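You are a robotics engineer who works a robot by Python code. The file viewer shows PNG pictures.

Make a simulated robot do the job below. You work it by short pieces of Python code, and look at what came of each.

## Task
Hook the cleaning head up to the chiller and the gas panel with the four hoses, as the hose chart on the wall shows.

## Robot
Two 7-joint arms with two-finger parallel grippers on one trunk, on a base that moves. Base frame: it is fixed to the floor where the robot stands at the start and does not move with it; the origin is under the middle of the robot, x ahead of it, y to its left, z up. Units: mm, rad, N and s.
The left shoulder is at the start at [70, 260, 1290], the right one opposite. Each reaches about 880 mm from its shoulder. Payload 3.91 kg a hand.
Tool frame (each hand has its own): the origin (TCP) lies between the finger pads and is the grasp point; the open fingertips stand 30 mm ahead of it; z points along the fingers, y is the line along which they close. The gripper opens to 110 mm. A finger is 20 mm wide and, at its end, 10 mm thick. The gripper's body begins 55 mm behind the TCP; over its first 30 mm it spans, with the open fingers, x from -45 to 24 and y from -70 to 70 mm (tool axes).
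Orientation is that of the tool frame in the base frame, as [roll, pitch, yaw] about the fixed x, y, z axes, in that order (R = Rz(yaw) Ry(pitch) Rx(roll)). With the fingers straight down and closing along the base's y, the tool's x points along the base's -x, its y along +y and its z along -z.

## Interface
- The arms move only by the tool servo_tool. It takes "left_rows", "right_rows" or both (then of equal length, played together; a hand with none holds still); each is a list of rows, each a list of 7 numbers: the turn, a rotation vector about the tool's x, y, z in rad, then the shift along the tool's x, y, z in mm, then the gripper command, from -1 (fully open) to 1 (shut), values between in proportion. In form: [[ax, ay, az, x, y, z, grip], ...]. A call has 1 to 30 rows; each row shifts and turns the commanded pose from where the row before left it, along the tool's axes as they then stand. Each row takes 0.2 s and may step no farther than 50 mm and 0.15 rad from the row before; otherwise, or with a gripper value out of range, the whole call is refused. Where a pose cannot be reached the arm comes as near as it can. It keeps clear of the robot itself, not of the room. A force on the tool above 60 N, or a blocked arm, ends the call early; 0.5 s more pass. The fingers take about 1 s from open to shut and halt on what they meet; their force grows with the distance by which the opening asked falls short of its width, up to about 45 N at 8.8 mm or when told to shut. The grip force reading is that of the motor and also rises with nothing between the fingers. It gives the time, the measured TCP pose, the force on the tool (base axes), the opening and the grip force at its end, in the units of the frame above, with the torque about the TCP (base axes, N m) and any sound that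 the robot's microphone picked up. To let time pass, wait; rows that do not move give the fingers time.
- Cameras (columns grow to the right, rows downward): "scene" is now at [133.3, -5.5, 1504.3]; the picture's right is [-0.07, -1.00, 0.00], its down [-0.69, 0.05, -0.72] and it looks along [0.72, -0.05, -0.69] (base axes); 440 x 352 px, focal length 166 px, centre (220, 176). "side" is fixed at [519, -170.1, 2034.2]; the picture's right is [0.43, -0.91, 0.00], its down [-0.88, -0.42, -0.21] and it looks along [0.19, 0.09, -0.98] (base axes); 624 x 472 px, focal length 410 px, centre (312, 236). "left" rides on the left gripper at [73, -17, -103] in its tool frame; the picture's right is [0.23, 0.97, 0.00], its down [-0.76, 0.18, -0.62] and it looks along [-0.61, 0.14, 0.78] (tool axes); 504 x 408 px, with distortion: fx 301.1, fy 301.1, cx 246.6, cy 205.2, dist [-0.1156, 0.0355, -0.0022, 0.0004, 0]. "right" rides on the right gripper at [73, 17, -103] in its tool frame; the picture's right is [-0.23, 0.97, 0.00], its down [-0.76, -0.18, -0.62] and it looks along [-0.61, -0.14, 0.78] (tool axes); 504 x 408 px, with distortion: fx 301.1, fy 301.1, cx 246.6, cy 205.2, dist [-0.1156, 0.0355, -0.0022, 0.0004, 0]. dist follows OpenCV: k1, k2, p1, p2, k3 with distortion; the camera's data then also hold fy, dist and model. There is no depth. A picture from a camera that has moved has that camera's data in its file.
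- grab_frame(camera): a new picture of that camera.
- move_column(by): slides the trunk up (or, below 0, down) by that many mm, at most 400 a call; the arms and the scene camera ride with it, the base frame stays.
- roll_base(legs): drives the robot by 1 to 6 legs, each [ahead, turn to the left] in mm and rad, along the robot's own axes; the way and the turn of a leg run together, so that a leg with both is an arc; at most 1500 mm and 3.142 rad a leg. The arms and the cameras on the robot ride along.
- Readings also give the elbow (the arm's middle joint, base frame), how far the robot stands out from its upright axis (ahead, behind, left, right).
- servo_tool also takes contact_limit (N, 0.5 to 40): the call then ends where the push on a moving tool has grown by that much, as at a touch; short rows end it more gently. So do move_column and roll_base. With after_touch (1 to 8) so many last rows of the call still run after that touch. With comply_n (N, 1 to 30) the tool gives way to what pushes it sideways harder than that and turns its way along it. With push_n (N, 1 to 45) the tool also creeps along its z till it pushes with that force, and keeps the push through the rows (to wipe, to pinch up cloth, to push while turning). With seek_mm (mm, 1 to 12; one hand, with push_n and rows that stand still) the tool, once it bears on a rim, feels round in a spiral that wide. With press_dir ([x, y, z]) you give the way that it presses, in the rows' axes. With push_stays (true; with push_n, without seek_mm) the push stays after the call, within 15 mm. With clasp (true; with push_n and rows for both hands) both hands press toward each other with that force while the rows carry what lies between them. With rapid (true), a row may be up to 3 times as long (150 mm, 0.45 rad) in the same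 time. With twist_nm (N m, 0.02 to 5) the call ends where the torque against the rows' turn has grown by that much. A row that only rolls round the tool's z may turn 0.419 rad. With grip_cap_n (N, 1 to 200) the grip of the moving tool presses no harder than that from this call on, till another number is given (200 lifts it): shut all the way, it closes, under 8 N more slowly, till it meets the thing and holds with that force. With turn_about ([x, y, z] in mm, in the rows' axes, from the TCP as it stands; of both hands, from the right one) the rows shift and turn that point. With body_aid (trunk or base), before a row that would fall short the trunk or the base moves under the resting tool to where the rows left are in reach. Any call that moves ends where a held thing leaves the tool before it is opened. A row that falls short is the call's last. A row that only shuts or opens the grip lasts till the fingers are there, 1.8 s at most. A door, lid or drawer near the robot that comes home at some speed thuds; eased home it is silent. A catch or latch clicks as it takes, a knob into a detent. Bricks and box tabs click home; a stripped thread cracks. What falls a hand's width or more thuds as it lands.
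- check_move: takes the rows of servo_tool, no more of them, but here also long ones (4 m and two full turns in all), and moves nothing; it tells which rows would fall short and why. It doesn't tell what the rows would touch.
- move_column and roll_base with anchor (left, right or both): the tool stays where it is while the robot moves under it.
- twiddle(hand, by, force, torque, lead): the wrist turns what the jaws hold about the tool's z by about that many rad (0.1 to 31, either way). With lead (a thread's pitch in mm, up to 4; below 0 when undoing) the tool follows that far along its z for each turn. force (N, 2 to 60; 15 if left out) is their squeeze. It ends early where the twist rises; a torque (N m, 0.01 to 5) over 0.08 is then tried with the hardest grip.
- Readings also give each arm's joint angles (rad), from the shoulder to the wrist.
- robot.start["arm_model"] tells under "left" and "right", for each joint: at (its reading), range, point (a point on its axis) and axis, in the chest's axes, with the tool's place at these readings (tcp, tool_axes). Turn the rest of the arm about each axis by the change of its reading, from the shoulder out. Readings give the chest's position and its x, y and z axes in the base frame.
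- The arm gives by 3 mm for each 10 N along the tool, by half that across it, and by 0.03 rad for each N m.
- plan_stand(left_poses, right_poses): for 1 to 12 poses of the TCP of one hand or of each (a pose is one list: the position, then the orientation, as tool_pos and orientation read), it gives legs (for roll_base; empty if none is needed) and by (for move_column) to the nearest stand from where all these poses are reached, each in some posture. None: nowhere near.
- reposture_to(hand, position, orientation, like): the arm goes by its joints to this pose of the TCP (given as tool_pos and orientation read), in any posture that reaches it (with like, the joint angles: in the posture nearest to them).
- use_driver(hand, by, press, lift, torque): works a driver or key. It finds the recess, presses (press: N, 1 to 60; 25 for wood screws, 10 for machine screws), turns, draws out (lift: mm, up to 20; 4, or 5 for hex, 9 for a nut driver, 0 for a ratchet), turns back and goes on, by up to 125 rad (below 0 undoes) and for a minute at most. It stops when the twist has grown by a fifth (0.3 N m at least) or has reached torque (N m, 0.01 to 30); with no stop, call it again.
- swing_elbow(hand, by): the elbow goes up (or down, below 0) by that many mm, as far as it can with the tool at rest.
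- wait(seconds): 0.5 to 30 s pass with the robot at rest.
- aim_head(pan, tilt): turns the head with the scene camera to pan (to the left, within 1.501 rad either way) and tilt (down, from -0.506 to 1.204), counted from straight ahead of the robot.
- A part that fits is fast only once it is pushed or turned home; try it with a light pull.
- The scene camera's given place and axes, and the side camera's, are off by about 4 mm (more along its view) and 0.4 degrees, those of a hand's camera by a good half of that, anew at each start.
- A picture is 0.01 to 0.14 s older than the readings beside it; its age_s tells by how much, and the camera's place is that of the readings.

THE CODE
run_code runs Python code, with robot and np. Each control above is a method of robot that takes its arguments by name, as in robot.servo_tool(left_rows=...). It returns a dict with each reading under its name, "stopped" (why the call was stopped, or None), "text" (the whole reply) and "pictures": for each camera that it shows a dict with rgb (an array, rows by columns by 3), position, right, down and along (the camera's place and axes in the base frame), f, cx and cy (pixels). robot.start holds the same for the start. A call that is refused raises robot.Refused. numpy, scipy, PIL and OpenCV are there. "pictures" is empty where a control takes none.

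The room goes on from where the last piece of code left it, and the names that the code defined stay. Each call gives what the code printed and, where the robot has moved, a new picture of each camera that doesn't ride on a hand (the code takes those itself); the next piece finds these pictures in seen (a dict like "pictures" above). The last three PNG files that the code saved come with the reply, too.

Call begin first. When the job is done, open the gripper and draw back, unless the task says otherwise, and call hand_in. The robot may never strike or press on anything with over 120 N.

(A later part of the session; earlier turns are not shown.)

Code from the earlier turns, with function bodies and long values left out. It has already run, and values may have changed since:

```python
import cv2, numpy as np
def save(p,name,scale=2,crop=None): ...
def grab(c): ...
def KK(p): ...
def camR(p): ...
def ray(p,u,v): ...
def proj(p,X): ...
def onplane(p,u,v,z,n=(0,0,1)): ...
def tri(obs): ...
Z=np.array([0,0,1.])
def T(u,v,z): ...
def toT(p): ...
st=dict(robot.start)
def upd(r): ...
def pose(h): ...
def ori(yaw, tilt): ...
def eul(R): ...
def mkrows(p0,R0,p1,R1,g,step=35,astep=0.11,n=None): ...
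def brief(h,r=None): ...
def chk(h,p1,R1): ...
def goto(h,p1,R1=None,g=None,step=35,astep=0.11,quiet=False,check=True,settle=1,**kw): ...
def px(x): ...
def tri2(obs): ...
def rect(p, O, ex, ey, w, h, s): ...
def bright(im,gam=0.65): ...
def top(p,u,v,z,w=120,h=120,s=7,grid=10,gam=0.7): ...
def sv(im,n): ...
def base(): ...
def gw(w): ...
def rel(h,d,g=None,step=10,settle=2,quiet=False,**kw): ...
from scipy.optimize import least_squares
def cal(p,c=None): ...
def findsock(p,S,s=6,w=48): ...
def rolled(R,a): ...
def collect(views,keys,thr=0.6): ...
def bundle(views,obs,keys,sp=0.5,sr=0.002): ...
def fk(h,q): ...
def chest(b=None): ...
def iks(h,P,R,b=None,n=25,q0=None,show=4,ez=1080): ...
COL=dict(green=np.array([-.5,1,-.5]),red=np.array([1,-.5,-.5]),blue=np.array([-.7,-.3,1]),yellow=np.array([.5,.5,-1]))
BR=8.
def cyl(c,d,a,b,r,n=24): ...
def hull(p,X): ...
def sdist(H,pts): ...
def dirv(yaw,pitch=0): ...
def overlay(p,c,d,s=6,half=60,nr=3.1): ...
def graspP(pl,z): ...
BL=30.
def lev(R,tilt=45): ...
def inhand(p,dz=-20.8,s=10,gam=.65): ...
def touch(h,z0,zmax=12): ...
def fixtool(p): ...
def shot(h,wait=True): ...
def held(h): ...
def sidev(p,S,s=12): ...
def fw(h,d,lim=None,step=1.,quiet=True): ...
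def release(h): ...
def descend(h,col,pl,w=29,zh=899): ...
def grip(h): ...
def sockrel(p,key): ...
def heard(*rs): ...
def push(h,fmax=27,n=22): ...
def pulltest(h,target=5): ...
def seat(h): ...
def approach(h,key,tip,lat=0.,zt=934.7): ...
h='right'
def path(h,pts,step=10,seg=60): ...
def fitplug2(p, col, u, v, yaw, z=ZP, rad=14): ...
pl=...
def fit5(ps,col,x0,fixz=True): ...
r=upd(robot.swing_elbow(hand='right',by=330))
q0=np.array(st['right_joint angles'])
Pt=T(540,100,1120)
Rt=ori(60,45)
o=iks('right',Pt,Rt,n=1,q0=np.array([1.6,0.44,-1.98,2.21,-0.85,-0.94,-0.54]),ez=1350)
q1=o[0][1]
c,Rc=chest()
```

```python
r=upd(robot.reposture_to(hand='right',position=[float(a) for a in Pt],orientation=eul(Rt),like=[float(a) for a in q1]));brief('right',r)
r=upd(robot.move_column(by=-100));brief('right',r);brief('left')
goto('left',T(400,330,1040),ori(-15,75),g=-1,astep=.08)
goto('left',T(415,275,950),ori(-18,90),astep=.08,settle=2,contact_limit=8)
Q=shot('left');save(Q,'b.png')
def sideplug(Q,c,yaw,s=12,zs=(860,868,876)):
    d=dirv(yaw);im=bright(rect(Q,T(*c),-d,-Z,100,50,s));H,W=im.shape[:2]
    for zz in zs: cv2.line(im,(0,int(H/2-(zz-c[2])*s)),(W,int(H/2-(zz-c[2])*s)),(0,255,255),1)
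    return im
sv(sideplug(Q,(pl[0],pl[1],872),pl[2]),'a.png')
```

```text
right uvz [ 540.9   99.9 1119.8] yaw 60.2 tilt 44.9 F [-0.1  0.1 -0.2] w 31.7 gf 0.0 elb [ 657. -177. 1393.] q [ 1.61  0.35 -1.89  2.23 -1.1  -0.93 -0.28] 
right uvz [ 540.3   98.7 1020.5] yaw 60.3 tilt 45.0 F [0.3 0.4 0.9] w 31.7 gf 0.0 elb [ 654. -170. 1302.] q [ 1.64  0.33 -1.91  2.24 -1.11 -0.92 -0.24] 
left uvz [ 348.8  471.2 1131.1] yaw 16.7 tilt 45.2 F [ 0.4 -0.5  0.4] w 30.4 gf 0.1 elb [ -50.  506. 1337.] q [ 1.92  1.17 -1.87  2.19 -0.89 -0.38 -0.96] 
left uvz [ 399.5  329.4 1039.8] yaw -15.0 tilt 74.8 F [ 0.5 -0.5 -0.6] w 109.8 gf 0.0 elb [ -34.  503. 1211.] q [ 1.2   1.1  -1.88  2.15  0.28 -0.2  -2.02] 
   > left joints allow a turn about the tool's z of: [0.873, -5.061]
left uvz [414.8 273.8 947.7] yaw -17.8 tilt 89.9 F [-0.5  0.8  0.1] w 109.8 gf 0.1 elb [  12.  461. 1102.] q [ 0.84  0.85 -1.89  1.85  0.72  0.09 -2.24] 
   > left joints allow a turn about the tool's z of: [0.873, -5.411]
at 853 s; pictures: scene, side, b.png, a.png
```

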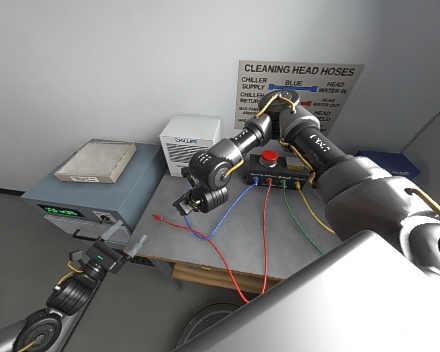

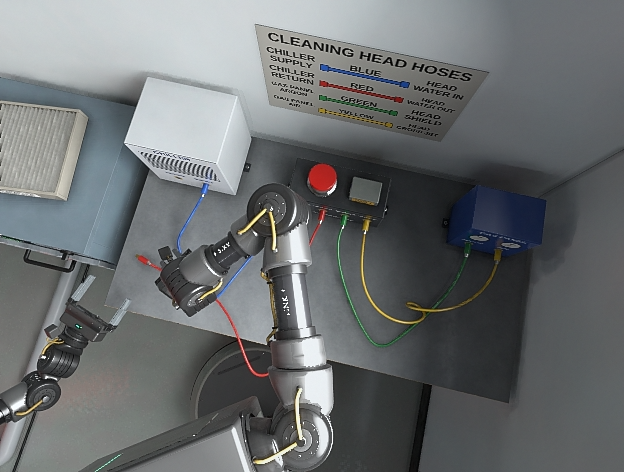

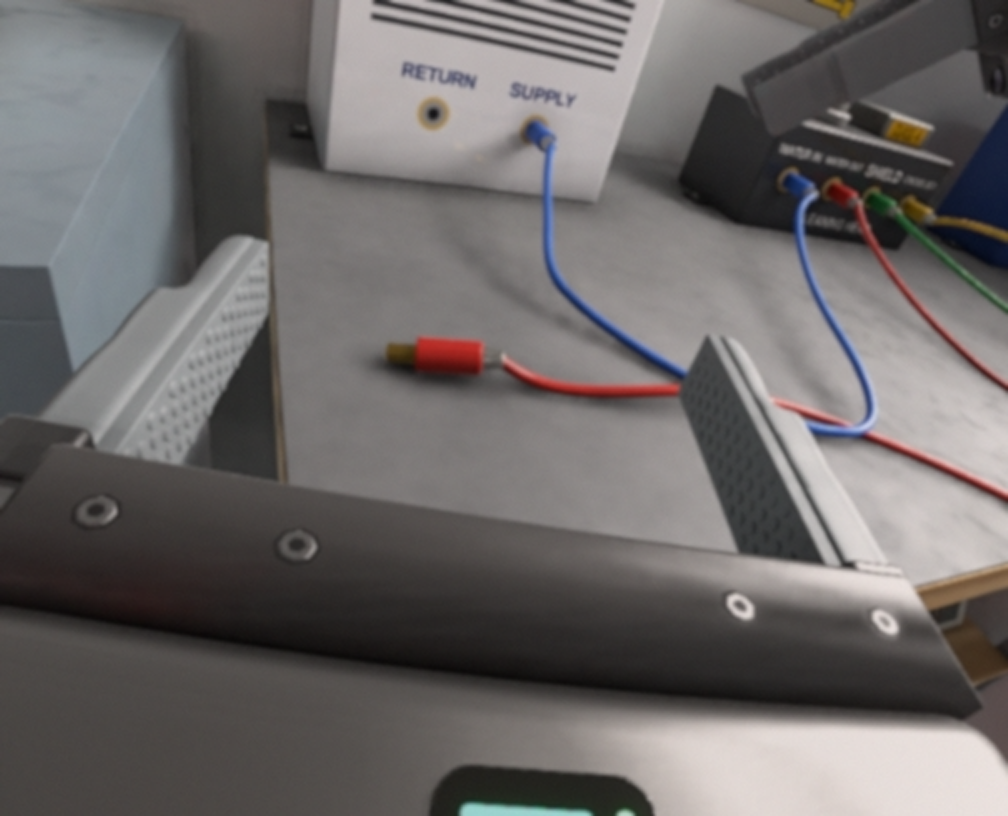

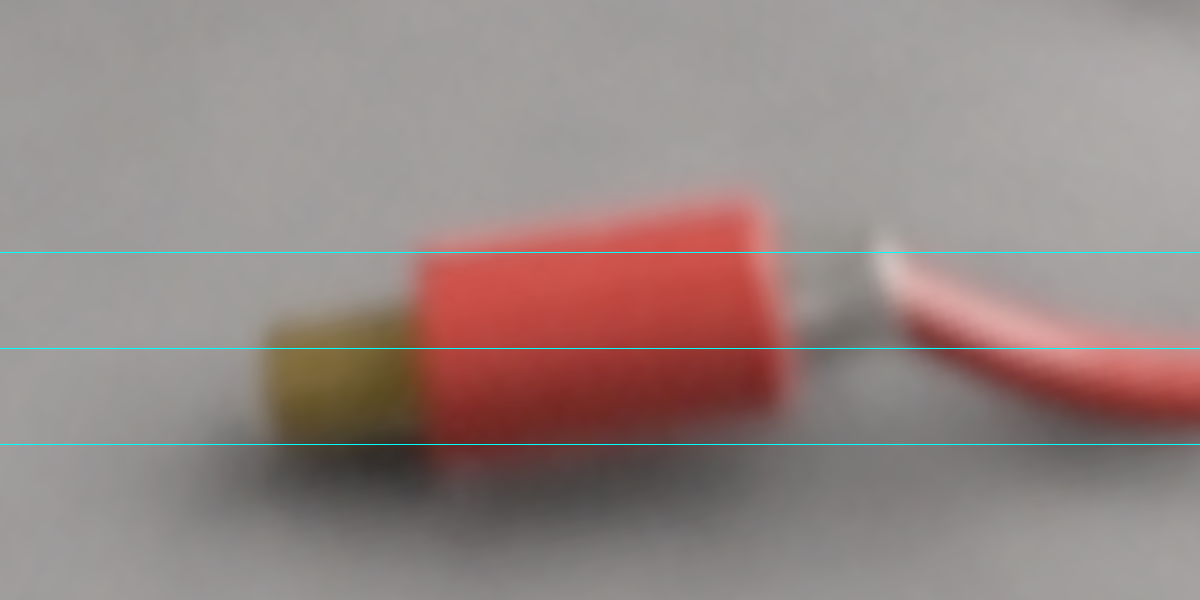

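```python
goto('left',T(365,292,965),ori(-18,90),settle=2)
PT=-8.3;ZC=870.1;TL=45+PT
def fitp(p,pl):
    im=p['rgb'].astype(float);sc=(im@COL['red'])/(im.mean(2)+25);x=np.array(pl,float)
    g=lambda x:hull(p,cyl(T(x[0],x[1],ZC),dirv(x[2],PT),-BL/2,BL/2,BR))
    H=g(x);lo=np.maximum(H.min(0)-25,0).astype(int);hi=np.minimum(H.max(0)+25,[503,407]).astype(int)
    xx,yy=np.meshgrid(np.arange(lo[0],hi[0]),np.arange(lo[1],hi[1]));pts=np.c_[xx.ravel(),yy.ravel()].astype(float);val=sc[yy,xx].ravel()
    k=sdist(H,pts)<14;pts=pts[k];val=val[k];val=np.clip(val/np.percentile(val,92)*1.9-.7,0,1)
    for soft in(2,.7): x=least_squares(lambda x:1/(1+np.exp(np.clip(sdist(g(x),pts)/soft,-30,30)))-val,x,x_scale=[1,1,3]).x
    return x,overlay(p,T(x[0],x[1],ZC),dirv(x[2],PT),nr=4)
OFF=15.8
goto(h,graspP(pl,960),ori(pl[2],TL),g=gw(30),step=20,astep=.07)
goto(h,graspP(pl,915),ori(pl[2],TL),step=12,settle=2,quiet=True)
p=shot(h);pl,im=fitp(p,pl);print(pl)
goto(h,graspP(pl,902),ori(pl[2],TL),step=6,settle=2,contact_limit=5,quiet=True)
for i in range(3):
    p=shot(h);pl,im=fitp(p,pl);d=toT(graspP(pl,0)-p['tp']);d[2]=0;print('plug',pl.round(1),'off',d.round(1))
    if np.linalg.norm(d)<0.9: break
    rel(h,d,step=2,quiet=True)
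brief(h);sv(im,'a.png')
r=rel(h,(0,0,-18),step=0.8,contact_limit=3,settle=0,quiet=True);z=pose(h)[0][2];print('touch at',z,bool(r['stopped']))
assert z<893
rel(h,(0,0,0),g=gw(19),settle=3,quiet=True)
rel(h,(0,0,0),g=gw(12),settle=4,quiet=True,grip_cap_n=30);held(h)
p=shot(h);print(toT(p['tp']),toT(p['tp0']))
rel(h,(0,0,5),step=1,quiet=True);held(h)
rel(h,(0,0,0),g=1,settle=4,grip_cap_n=30,quiet=True);held(h)
rel(h,(0,0,25),step=3,quiet=True);held(h)
goto(h,pose(h)[0],ori(pl[2],45),astep=.03,settle=2)
p2=shot(h);sv(np.hstack([inhand(p,-17.4),inhand(p2,-17.4)]),'b.png')
Q=shot('left');f,l,up=lev(p2['tR']);cc=toT(p2['tp']+18.3*f-17.4*up);print(cc);sv(sideplug(Q,cc,pl[2],zs=(cc[2]-4,cc[2],cc[2]+4)),'c.png')
```

```text
left uvz [365.3 294.2 965.4] yaw -18.4 tilt 90.2 F [-0.7  1.  -0.2] w 109.8 gf 0.1 elb [ -29.  471. 1128.] q [ 0.85  0.99 -1.94  1.96  0.75  0.15 -2.26] 
   > left joints allow a turn about the tool's z of: [0.698, -5.236]
right uvz [530.2 221.9 960.1] yaw 70.9 tilt 36.8 F [ 0.5 -0.5 -0.6] w 30.1 gf 0.1 elb [ 619. -110. 1247.] q [ 1.48  0.15 -1.85  1.71 -0.83 -0.61 -0.83] 
   > right joints allow a turn about the tool's z of: [4.363, -2.618]
[536.346 237.161  72.121]
plug [536.7 236.   72.4] off [-0.8 -1.4  0. ]
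plug [536.  235.3  72.3] off [-1.  -0.7  0. ]
plug [535.6 236.6  72.2] off [0.8 0.5 0. ]
right uvz [532.  220.8 903.1] yaw 72.0 tilt 36.7 F [-0.  -0.2  0. ] w 30.1 gf 0.0 elb [ 620. -111. 1211.] q [ 1.39  0.15 -1.93  1.62 -0.66 -0.62 -0.99] 
touch at 890.0 True
[531.112 220.47  890.246] [529.465 220.411 890.   ]
right uvz [530.9 220.5 920.4] yaw 72.3 tilt 45.0 F [ 0.5 -0.3 -0.7] w 14.7 gf 30.0 elb [ 631. -133. 1204.] q [ 1.37  0.22 -1.95  1.71 -0.46 -0.74 -1.11] 
   > right joints allow a turn about the tool's z of: [4.712, -2.269]
[536.551 239.559 902.673]
at 878 s; pictures: scene, side, a.png, b.png, c.png
```

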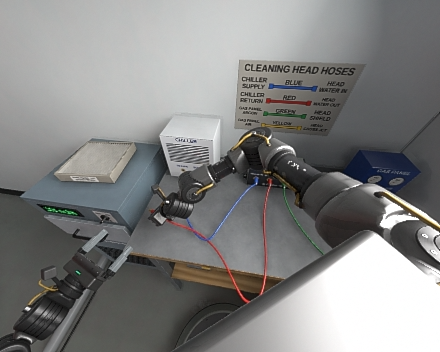

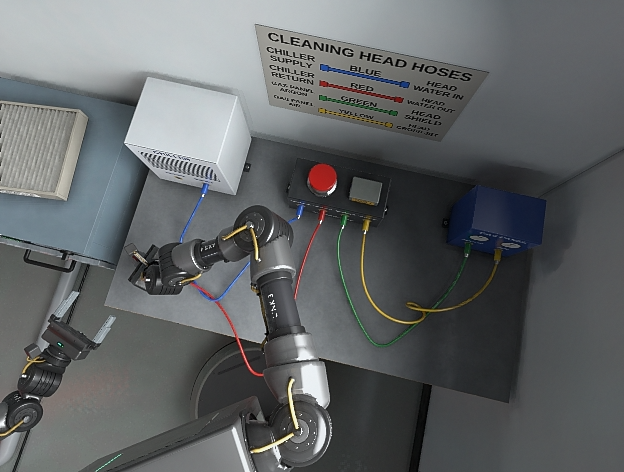

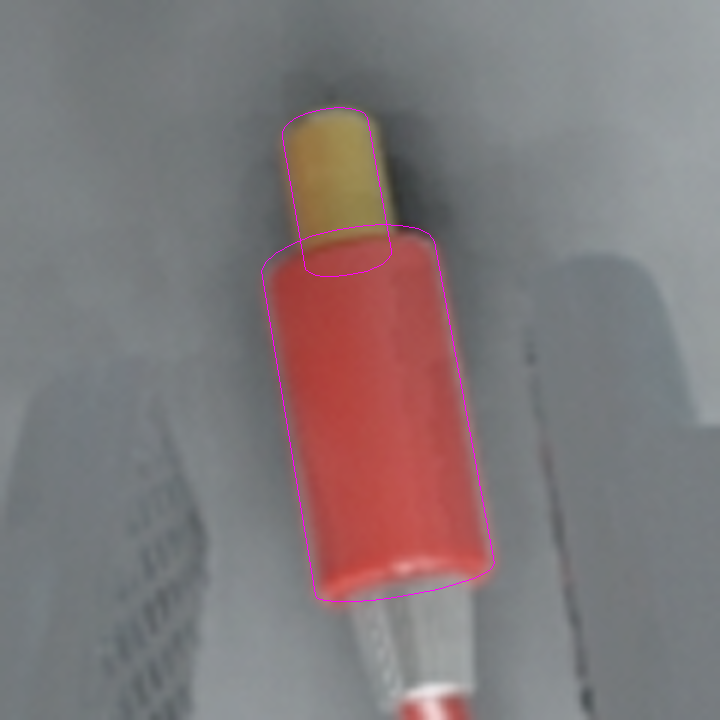

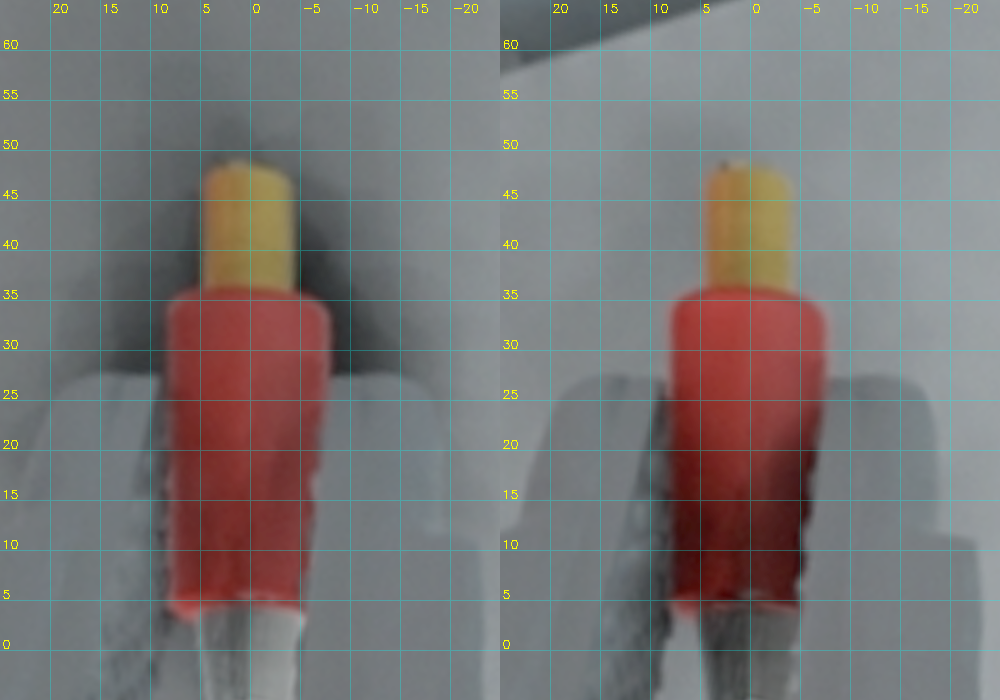

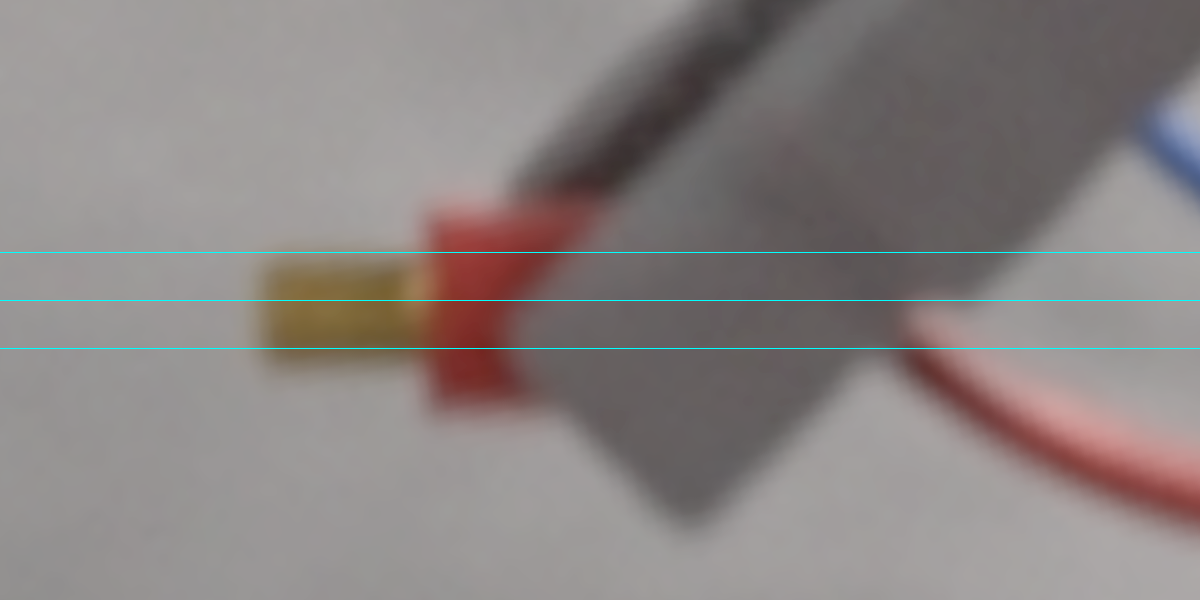

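```python
goto('left',T(380,380,1080),ori(-10,70),quiet=True)
path(h,[((570,225,960),58),((650,210,965),30),((715,194,960),5),((724,193.7,932.7),0)],step=7,seg=45)
p=shot(h);print(sockrel(p,'ret'));sv(inhand(p,-18.3),'a.png');save(p,'c.png')
```

```text
right uvz [569.2 224.3 960.7] yaw 57.8 tilt 44.7 F [ 0.1 -0.7 -0.7] w 14.7 gf 29.8 elb [ 623. -119. 1223.] q [ 1.41  0.18 -1.8   1.68 -0.81 -0.83 -0.76] 
right uvz [647.8 210.5 965.4] yaw 30.2 tilt 45.0 F [-0.2 -0.2  0.2] w 14.7 gf 30.0 elb [ 606.  -93. 1208.] q [ 1.37  0.1  -1.66  1.42 -1.2  -0.95 -0.31] 
right uvz [715.5 194.1 959.9] yaw 5.1 tilt 44.9 F [-0.3 -0.8  0. ] w 14.7 gf 30.4 elb [ 576.  -54. 1206.] q [ 1.36 -0.03 -1.61  0.98 -1.35 -0.94 -0.1 ] 
right uvz [721.7 193.1 933.2] yaw 0.2 tilt 45.3 F [-0.6 -0.6  0.3] w 14.7 gf 29.8 elb [ 554.  -43. 1194.] q [ 1.32 -0.09 -1.64  0.81 -1.27 -0.94 -0.14] 
(array([ 62.869,   1.288, -19.726]), 0.9174804091453552)
at 890 s; pictures: scene, side, a.png, c.png
```

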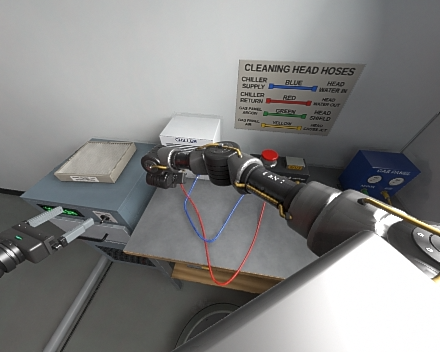

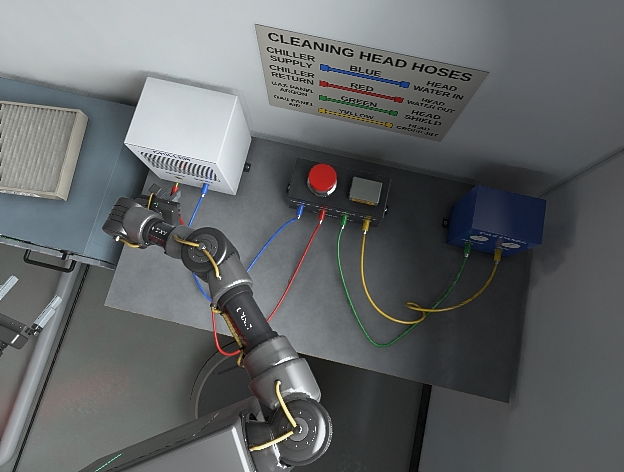

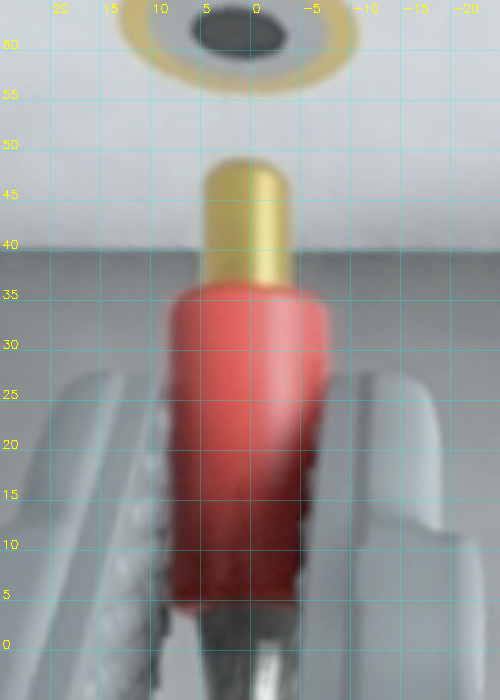

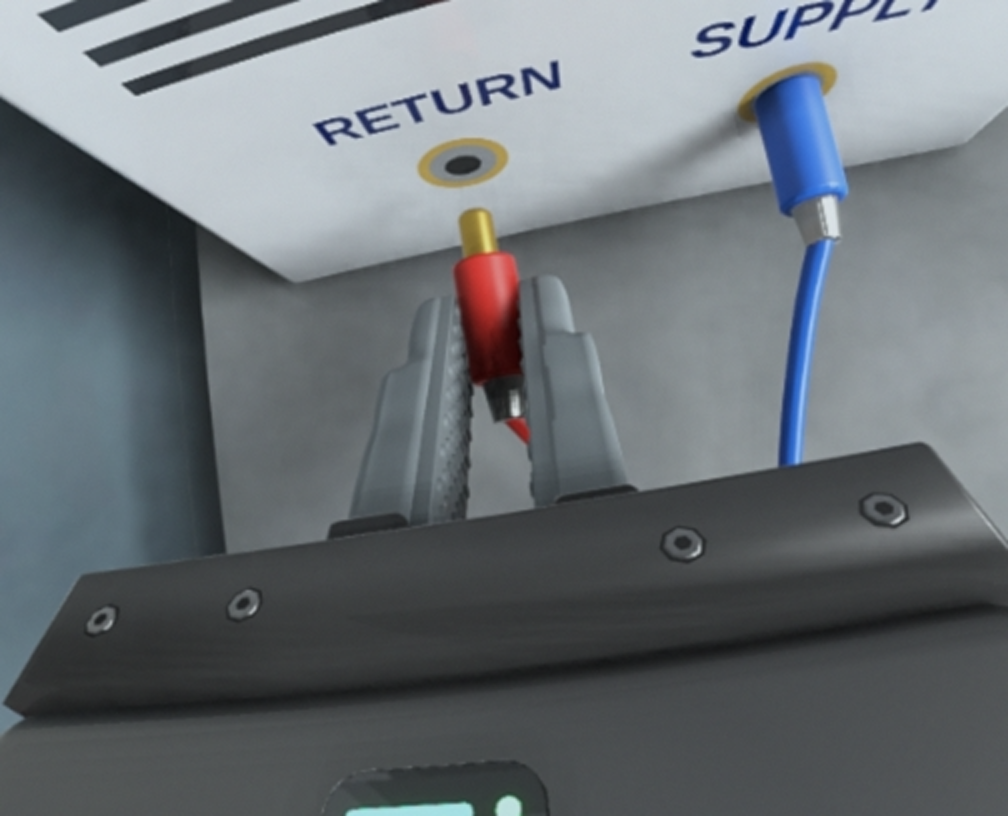

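```python
rel(h,(-10,0,0),step=3,quiet=True)
r=upd(robot.roll_base(legs=[[0,float(np.radians(6))]],anchor='right'));print(base());brief('right',r);held(h)
goto(h,T(724,193.7,932.7),ori(0,45),step=4,settle=2)
t=chk(h,T(768,193.7,932.7),ori(0,45));print(t)
if 'every row' in t: approach('right','ret',48.5,lat=0.4,zt=932.7)
```

```text
(np.float64(94.15812343091049), np.float64(-122.76472535695841), np.float64(0.7068151605086862))
right uvz [714.1 193.3 932.7] yaw 0.1 tilt 45.2 F [-0.1  0.4  0.1] w 14.7 gf 30.2 elb [ 584.  -30. 1185.] q [ 1.3   0.05 -1.58  0.99 -1.46 -1.    0.09] 
right uvz [722.4 194.  932.9] yaw -0.0 tilt 45.2 F [-0.6  0.   0.1] w 14.7 gf 30.7 elb [ 586.  -35. 1188.] q [ 1.3   0.06 -1.59  0.97 -1.42 -0.99  0.04] 
   > right joints allow a turn about the tool's z of: [6.283, -3.491]
every row is in reach
[ 62.9   1.3 -18.5] 0.9203490614891052 932.8052241980433
[ 53.6   0.1 -18.6] 0.8263272047042847 932.7531555687976
uvz [740.3 195.3 932.6] F [ 0.  -1.3 -2.2] [-0.4 -0.7 -0.5] Tq [-0.01  0.07 -0.07] w 14.7  []
[738.254 194.866 932.718] [740.277 195.262 932.6  ]
at 900 s; pictures: scene, side, a.png
```

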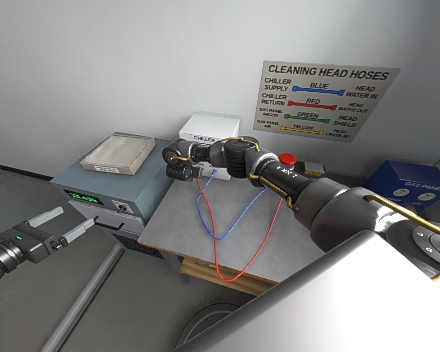

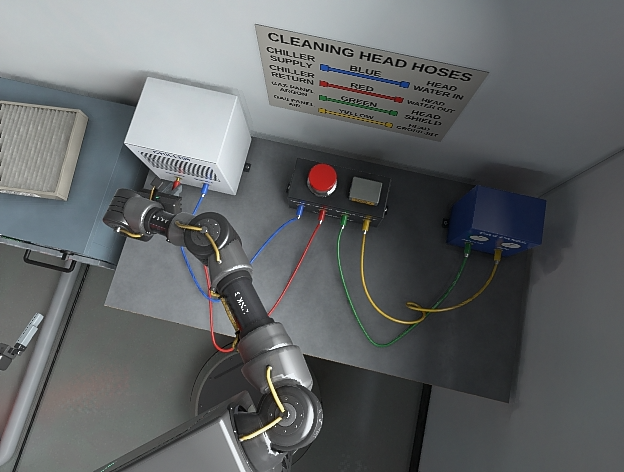

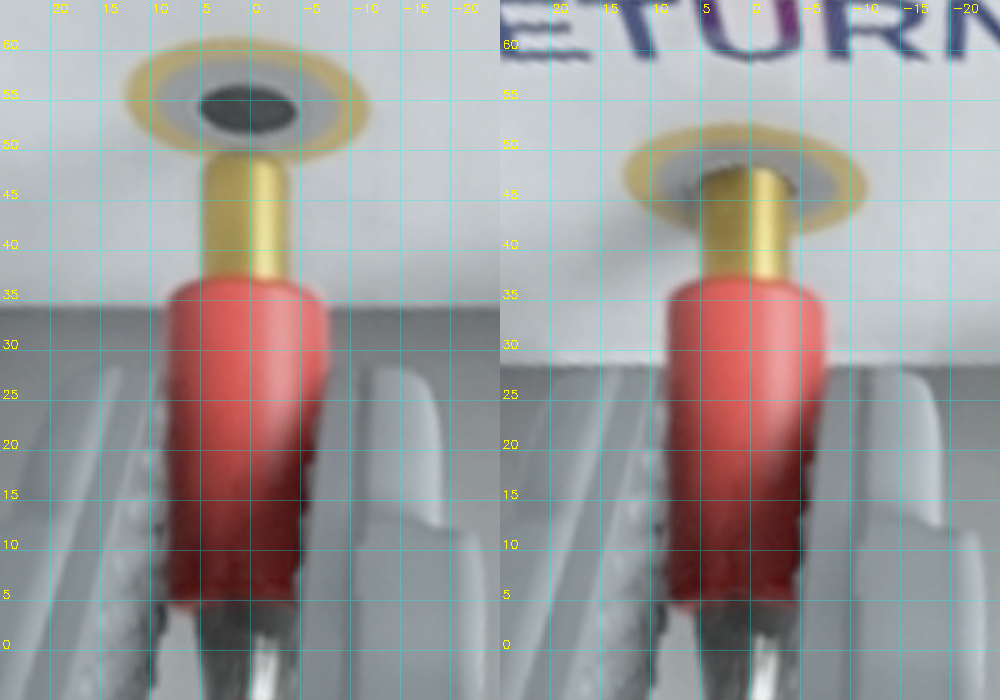

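```python
ok=seat('right');print(ok)
```

```text
[740.2 193.9 931.5] [-1.7 -1.6 -1.2] 14.7 [] 
[741.5 194.9 931.4] [-3.7 -0.9 -0.9] 14.7 [] 
[742.9 195.2 933. ] [-5.2 -1.4 -1.2] 14.7 [] 
[744.6 194.8 932.9] [-4.2 -0.7 -2.1] 14.7 [] 
[744.6 194.6 933. ] [-3.8 -1.1 -0.7] 14.7 [] 
[745.6 194.5 933.6] [-6.8 -3.5 -1.5] 14.7 [] 
[746.7 196.  932.6] [-9.6 -2.1 -1. ] 14.7 [] 
[747.1 196.  932.7] [-11.3  -2.4  -2. ] 14.7 [] 
[746.9 194.9 934.1] [-12.6  -3.   -1.1] 14.7 [] 
[748.3 195.2 933.4] [-17.1  -2.4  -0.7] 14.7 [] 
[751.9 194.7 932.4] [-12.4   1.6  -1.2] 14.7 ['heard: snap'] 
uvz [752.3 194.7 932.4] F [-12.9   0.4   0. ] [-12.1  -0.5   0. ] Tq [0.   0.25 0.04] w 14.7  []
holds [ 8.6  6.6 -0.7] [752.  194.5 931.5]
right uvz [752.1 194.9 931.6] yaw 0.3 tilt 45.1 F [-0.6 -0.2 -0.7] w 29.7 gf 0.1 elb [ 594.  -38. 1196.] q [ 1.32  0.09 -1.61  0.91 -1.28 -0.94 -0.1 ] 
   > right joints allow a turn about the tool's z of: [6.283, -3.491]
right uvz [711.  193.8 982.9] yaw -0.0 tilt 45.0 F [ 0.  -0.9 -0.4] w 29.7 gf 0.0 elb [ 584.   -9. 1270.] q [ 1.56  0.01 -1.96  1.15 -1.46 -0.6   0.36] 
   > right joints allow a turn about the tool's z of: [2.618, -3.665]
True
at 940 s; pictures: scene, side, a.png, b.png
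```

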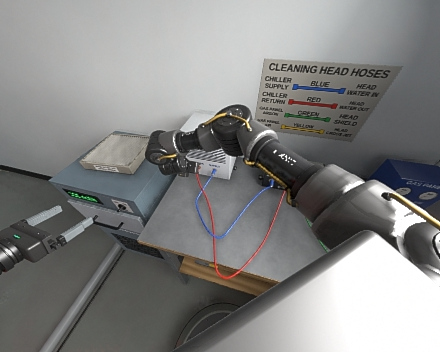

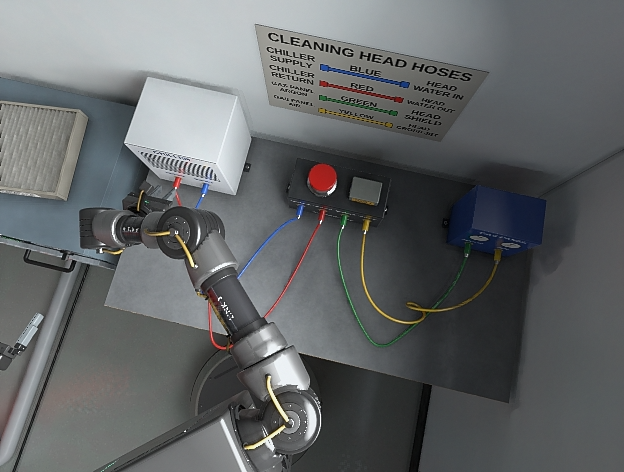

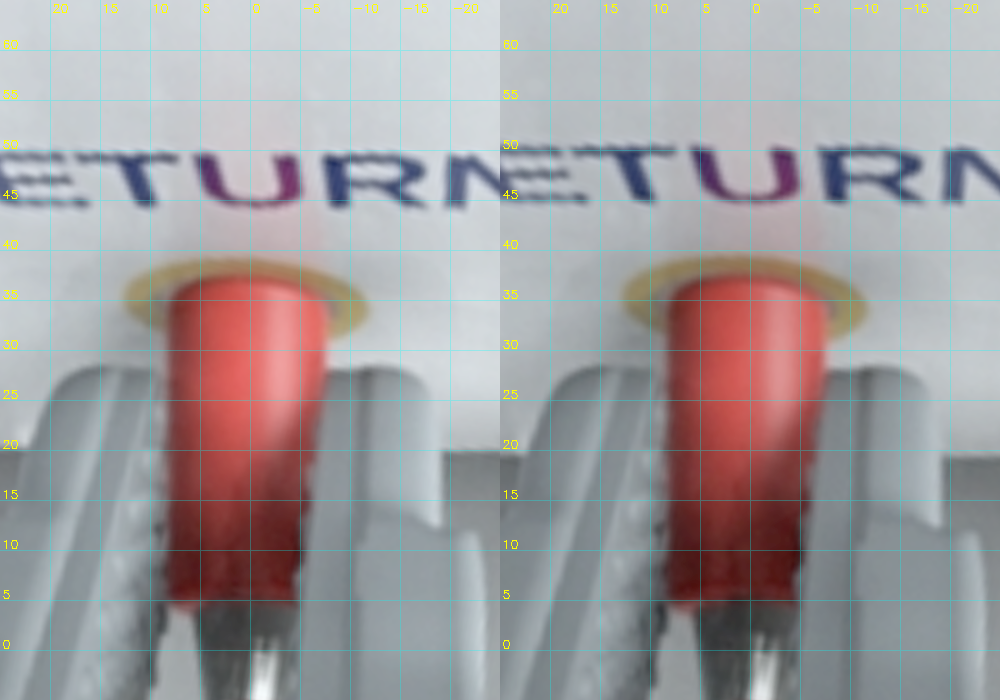

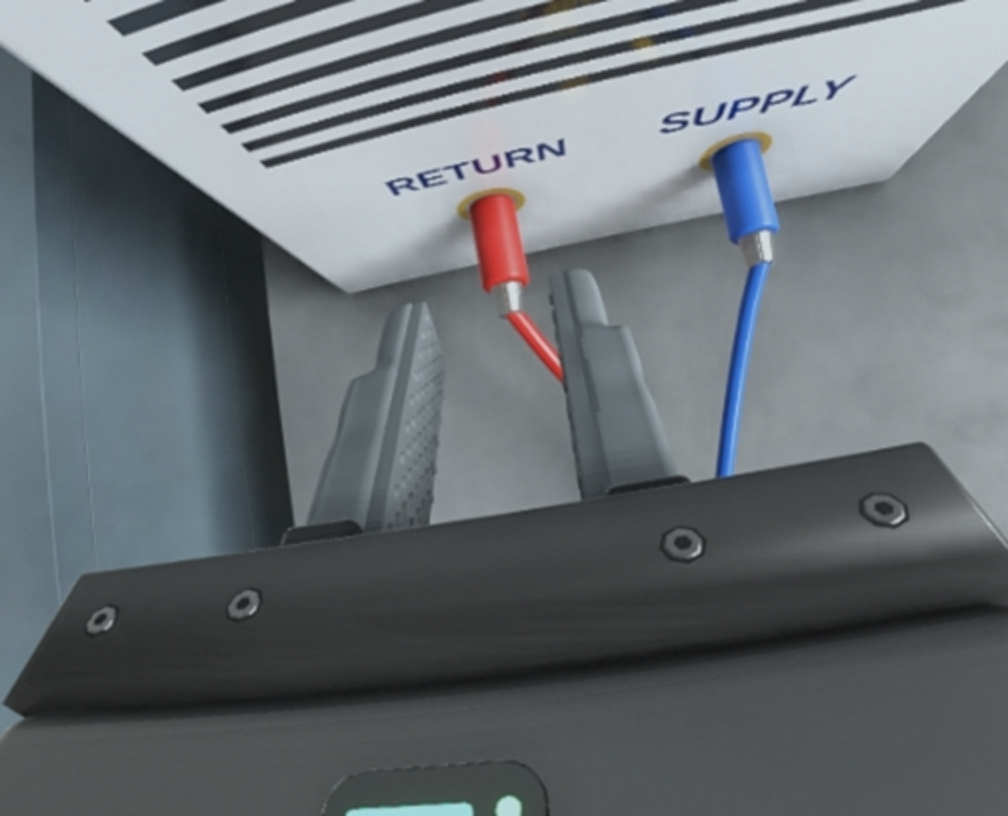

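```python
goto(h,T(660,170,1050),ori(25,45),step=15)
goto(h,T(600,130,1090),ori(42,45),step=15,g=-1)
goto('left',T(330,440,1140),ori(15,50),quiet=True)
r=upd(robot.roll_base(legs=[[0,float(-base()[2])]]));print(base());brief('right',r);brief('left')
upd(robot.aim_head(pan=-0.15,tilt=0.75))
goto('left',T(640,-60,1180),ori(-10,90),astep=.08)
try:
    goto('left',T(700,-120,1170),ori(-10,120),astep=.08,settle=2)
except RuntimeError as e: print(e)
save(shot('left'),'a.png')
```

```text
right uvz [ 661.4  171.8 1052.2] yaw 25.1 tilt 44.9 F [0.2 0.8 0.4] w 29.7 gf 0.0 elb [ 608.  -60. 1381.] q [ 1.88  0.14 -2.15  1.79 -1.24 -0.56  0.36] 
   > right joints allow a turn about the tool's z of: [2.618, -3.491]
right uvz [ 600.1  128.9 1091.6] yaw 41.9 tilt 45.4 F [ 0.9 -0.3  0.6] w 109.7 gf 0.2 elb [ 622.  -96. 1425.] q [ 1.98  0.24 -2.12  2.18 -1.23 -0.67  0.33] 
   > right joints allow a turn about the tool's z of: [2.618, -3.316]
(np.float64(89.48572575075957), np.float64(-121.66077793134421), np.float64(0.0008151605086861302))
right uvz [ 644.2 -257.3 1090.8] yaw 1.6 tilt 45.2 F [-0.1 -0.9  0.1] w 109.7 gf 0.0 elb [ 512. -447. 1422.] q [ 1.98  0.24 -2.12  2.18 -1.23 -0.66  0.33] 
left uvz [ 637.7  154.8 1139.3] yaw -25.1 tilt 50.0 F [ 0.3 -0.2 -0.7] w 109.8 gf 0.0 elb [ 355.  457. 1337.] q [ 1.85  1.08 -1.82  2.25 -0.78 -0.45 -0.99] 
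left uvz [ 639.   -58.5 1181.2] yaw -10.0 tilt 90.0 F [-0.3 -0.6 -0.1] w 109.8 gf 0.1 elb [ 519.  198. 1385.] q [ 1.88  0.21 -2.28  2.26 -0.08 -1.77 -0.79] 
   > left joints allow a turn about the tool's z of: [2.269, -0.349]
left hand would fall short: row 2, 3, 4, 5, 6, 7 (row 2: the arm would meet the robot's body; short by 6.0 mm and 0.035 rad; another posture of the arm reaches the last pose; with body_aid the robot looks for a place from which the rows are in reach)
at 952 s; pictures: scene, side, a.png
```

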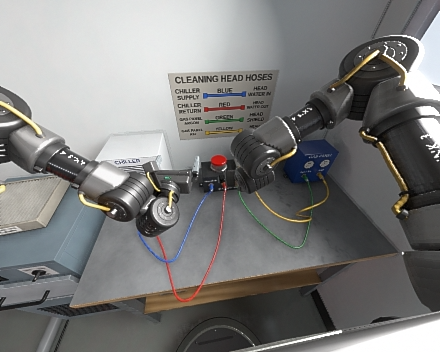

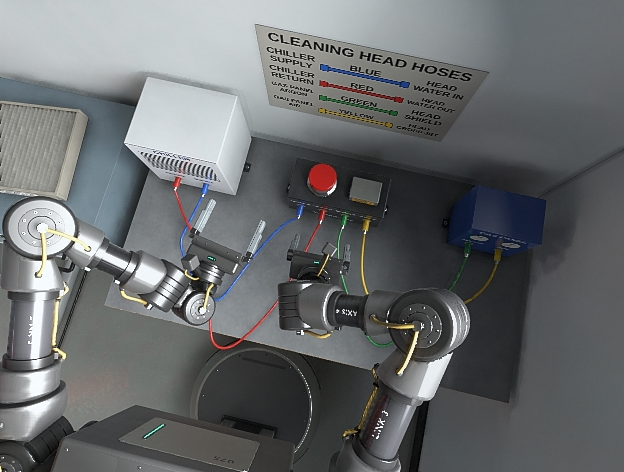

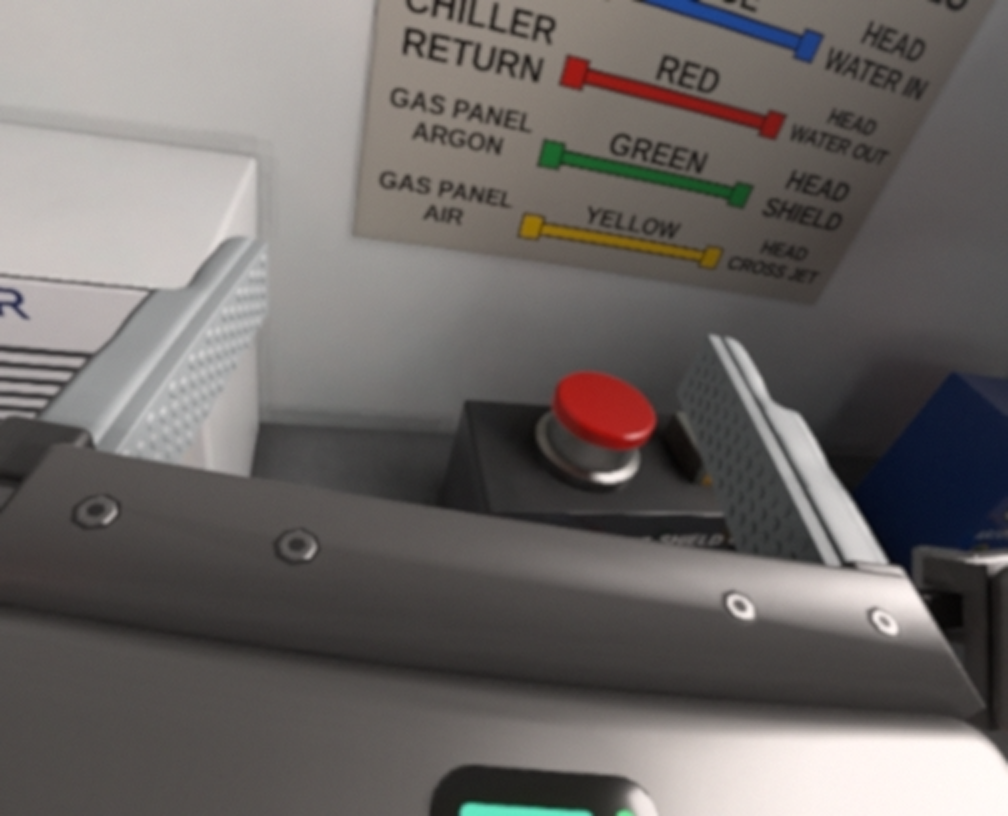

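```python
goto('left',T(630,120,1160),ori(-20,60),astep=.08)
goto('left',T(600,330,1170),ori(-15,45),astep=.08)
goto(h,T(700,-268,1020),ori(0,60),step=20,settle=2);save(shot(h),'a.png')
goto(h,T(690,-600,1060),ori(-22,65),step=25,settle=2);save(shot(h),'b.png')
goto(h,T(600,-560,1160),ori(-15,40),step=25,settle=2)
r=upd(robot.wait(seconds=3));print(heard(r))
S1=grab('side');save(S1,'c.png',2)
```

```text
left uvz [ 631.3  119.  1159. ] yaw -20.1 tilt 59.9 F [ 0.6 -0.7  0.5] w 109.8 gf 0.1 elb [ 377.  428. 1398.] q [ 2.1   0.93 -2.23  2.37 -0.48 -0.77 -0.86] 
   > left joints allow a turn about the tool's z of: [2.094, -3.84]
left uvz [ 598.8  330.4 1171.4] yaw -15.1 tilt 45.4 F [-0.5 -0.4  0.1] w 109.8 gf 0.0 elb [ 223.  511. 1327.] q [ 2.27  1.44 -2.06  2.14 -0.98 -0.15 -1.16] 
   > left joints allow a turn about the tool's z of: [1.745, -4.014]
right uvz [ 697.1 -267.5 1019. ] yaw 0.2 tilt 60.2 F [-0.1  0.8 -0.2] w 109.7 gf 0.1 elb [ 537. -436. 1332.] q [ 1.73  0.22 -2.24  1.96 -1.12 -1.12  0.23] 
   > right joints allow a turn about the tool's z of: [6.283, -3.491]
right uvz [ 689.3 -601.8 1061. ] yaw -22.1 tilt 65.0 F [0.6 0.6 0.2] w 109.7 gf 0.0 elb [ 337. -721. 1298.] q [ 1.72  1.17 -2.18  2.   -0.27 -1.09 -0.96] 
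   > right joints allow a turn about the tool's z of: [6.283, -2.269]
right uvz [ 600.6 -558.7 1160.1] yaw -15.5 tilt 39.9 F [-0.1 -0.2  0.4] w 109.7 gf 0.1 elb [ 317. -712. 1384.] q [ 2.21  1.15 -2.03  2.26 -1.35 -0.4  -0.24] 
   > right joints allow a turn about the tool's z of: [3.142, -2.618]
[]
at 967 s; pictures: scene, side, a.png, b.png, c.png
```

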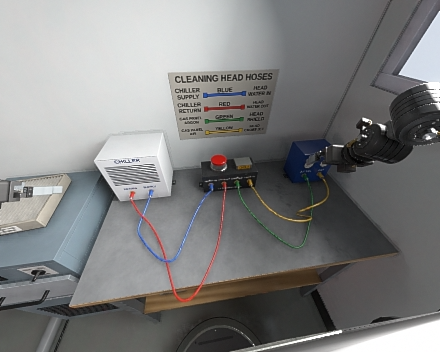

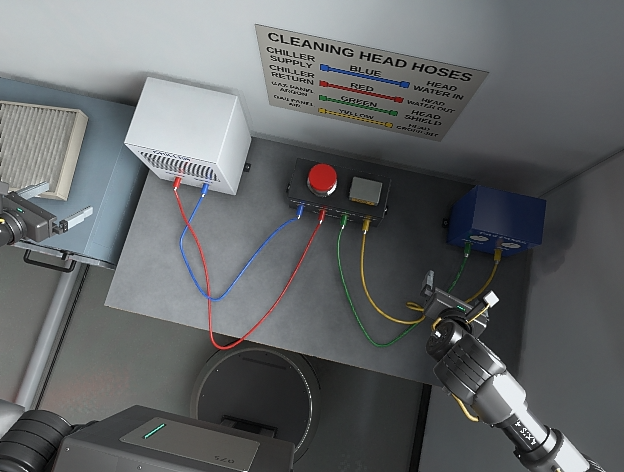

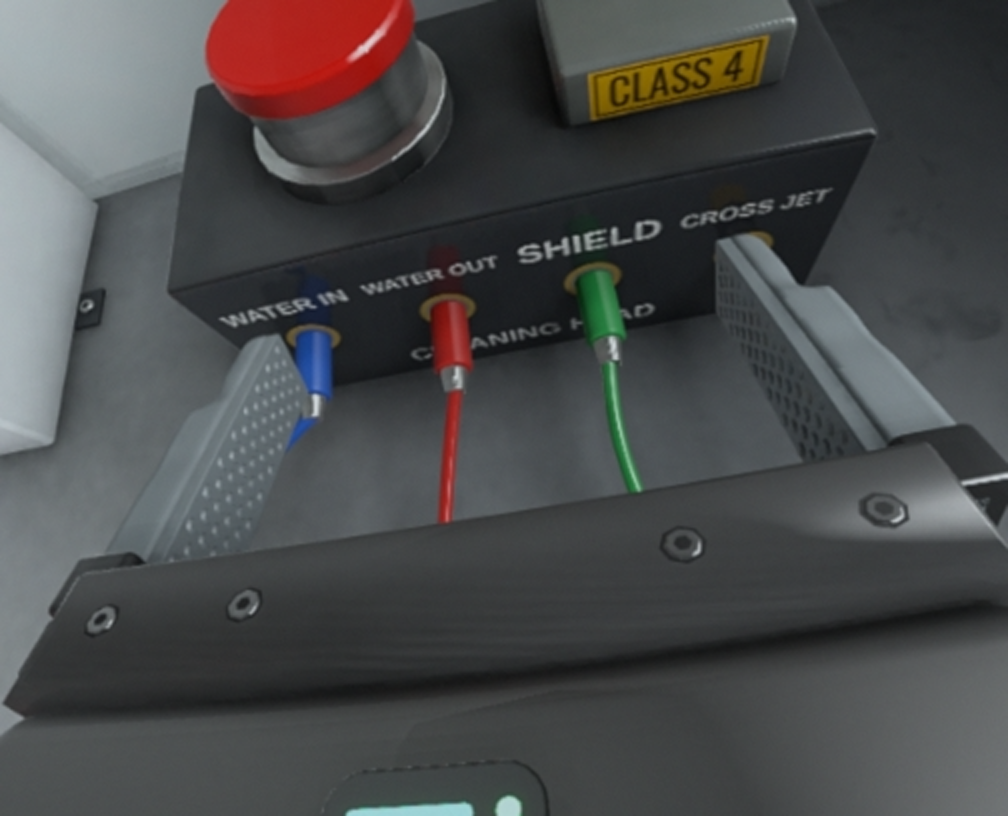

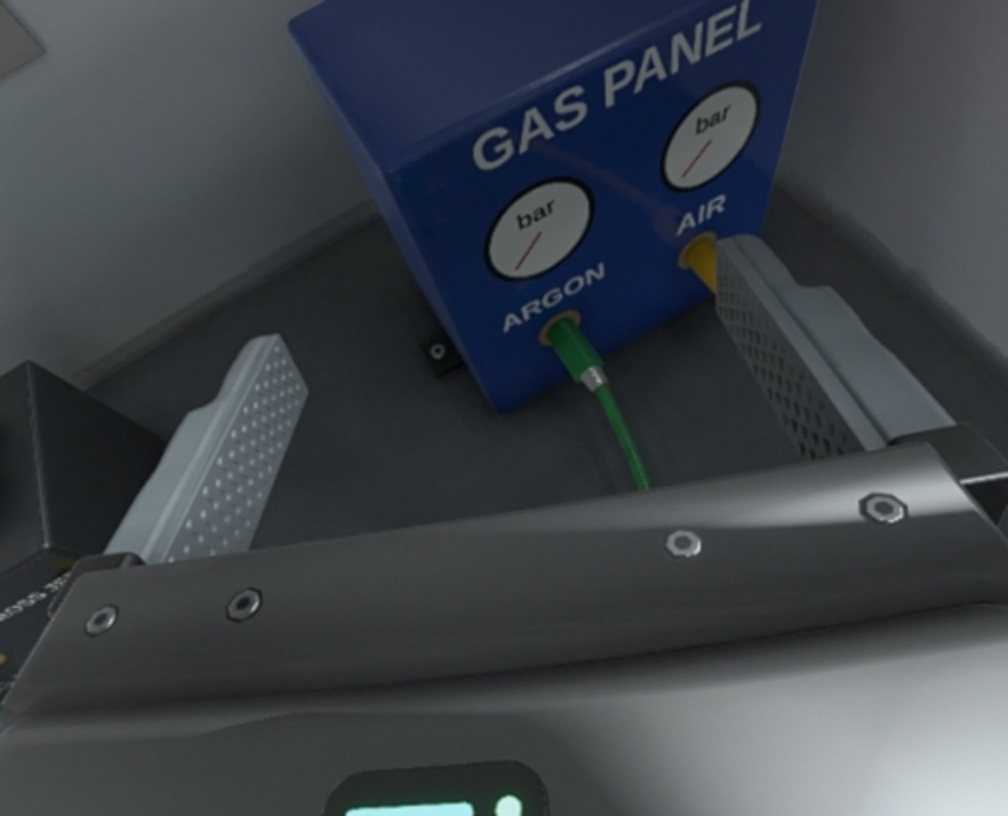

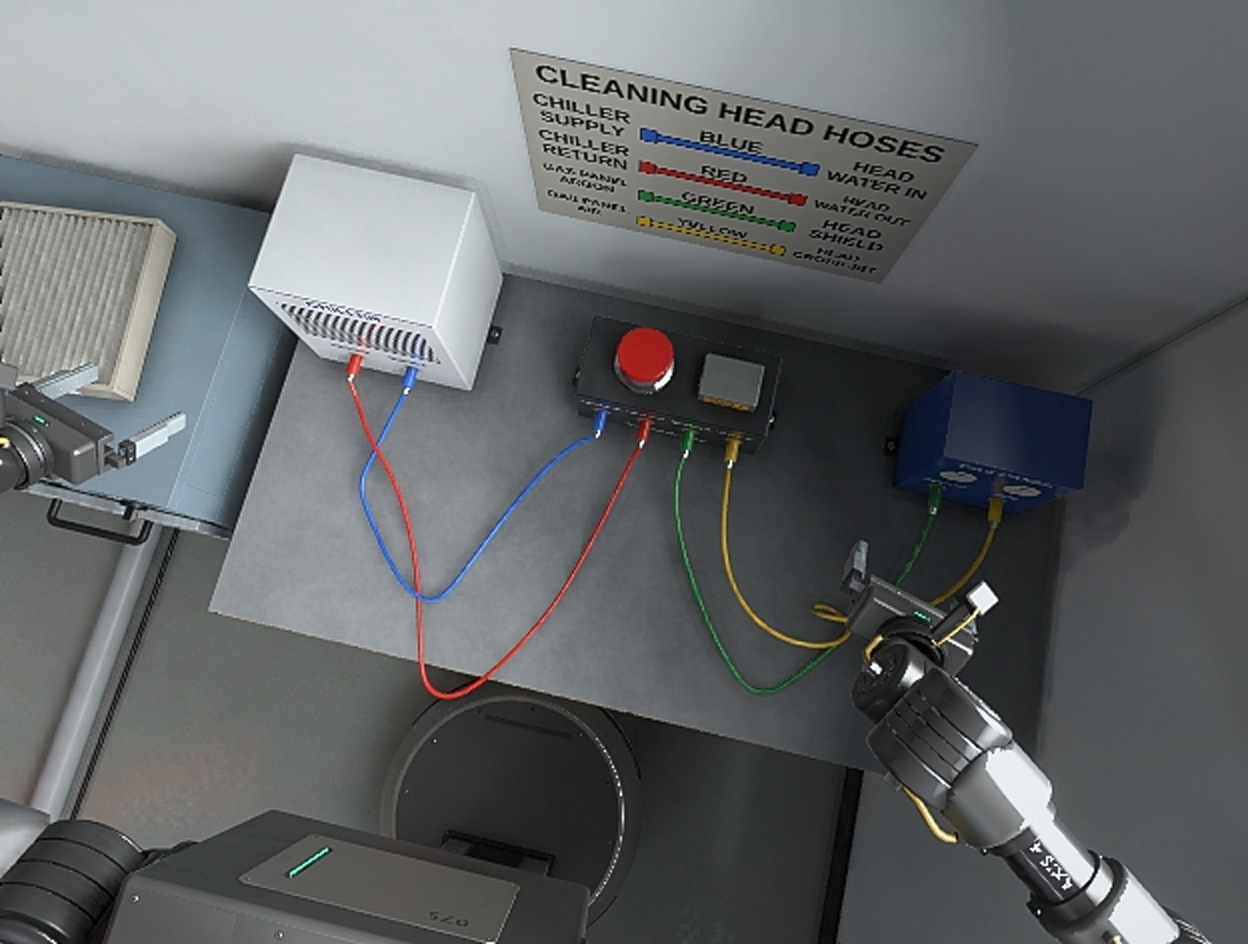

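Request:
hand_in()

```text
Handed in.
```

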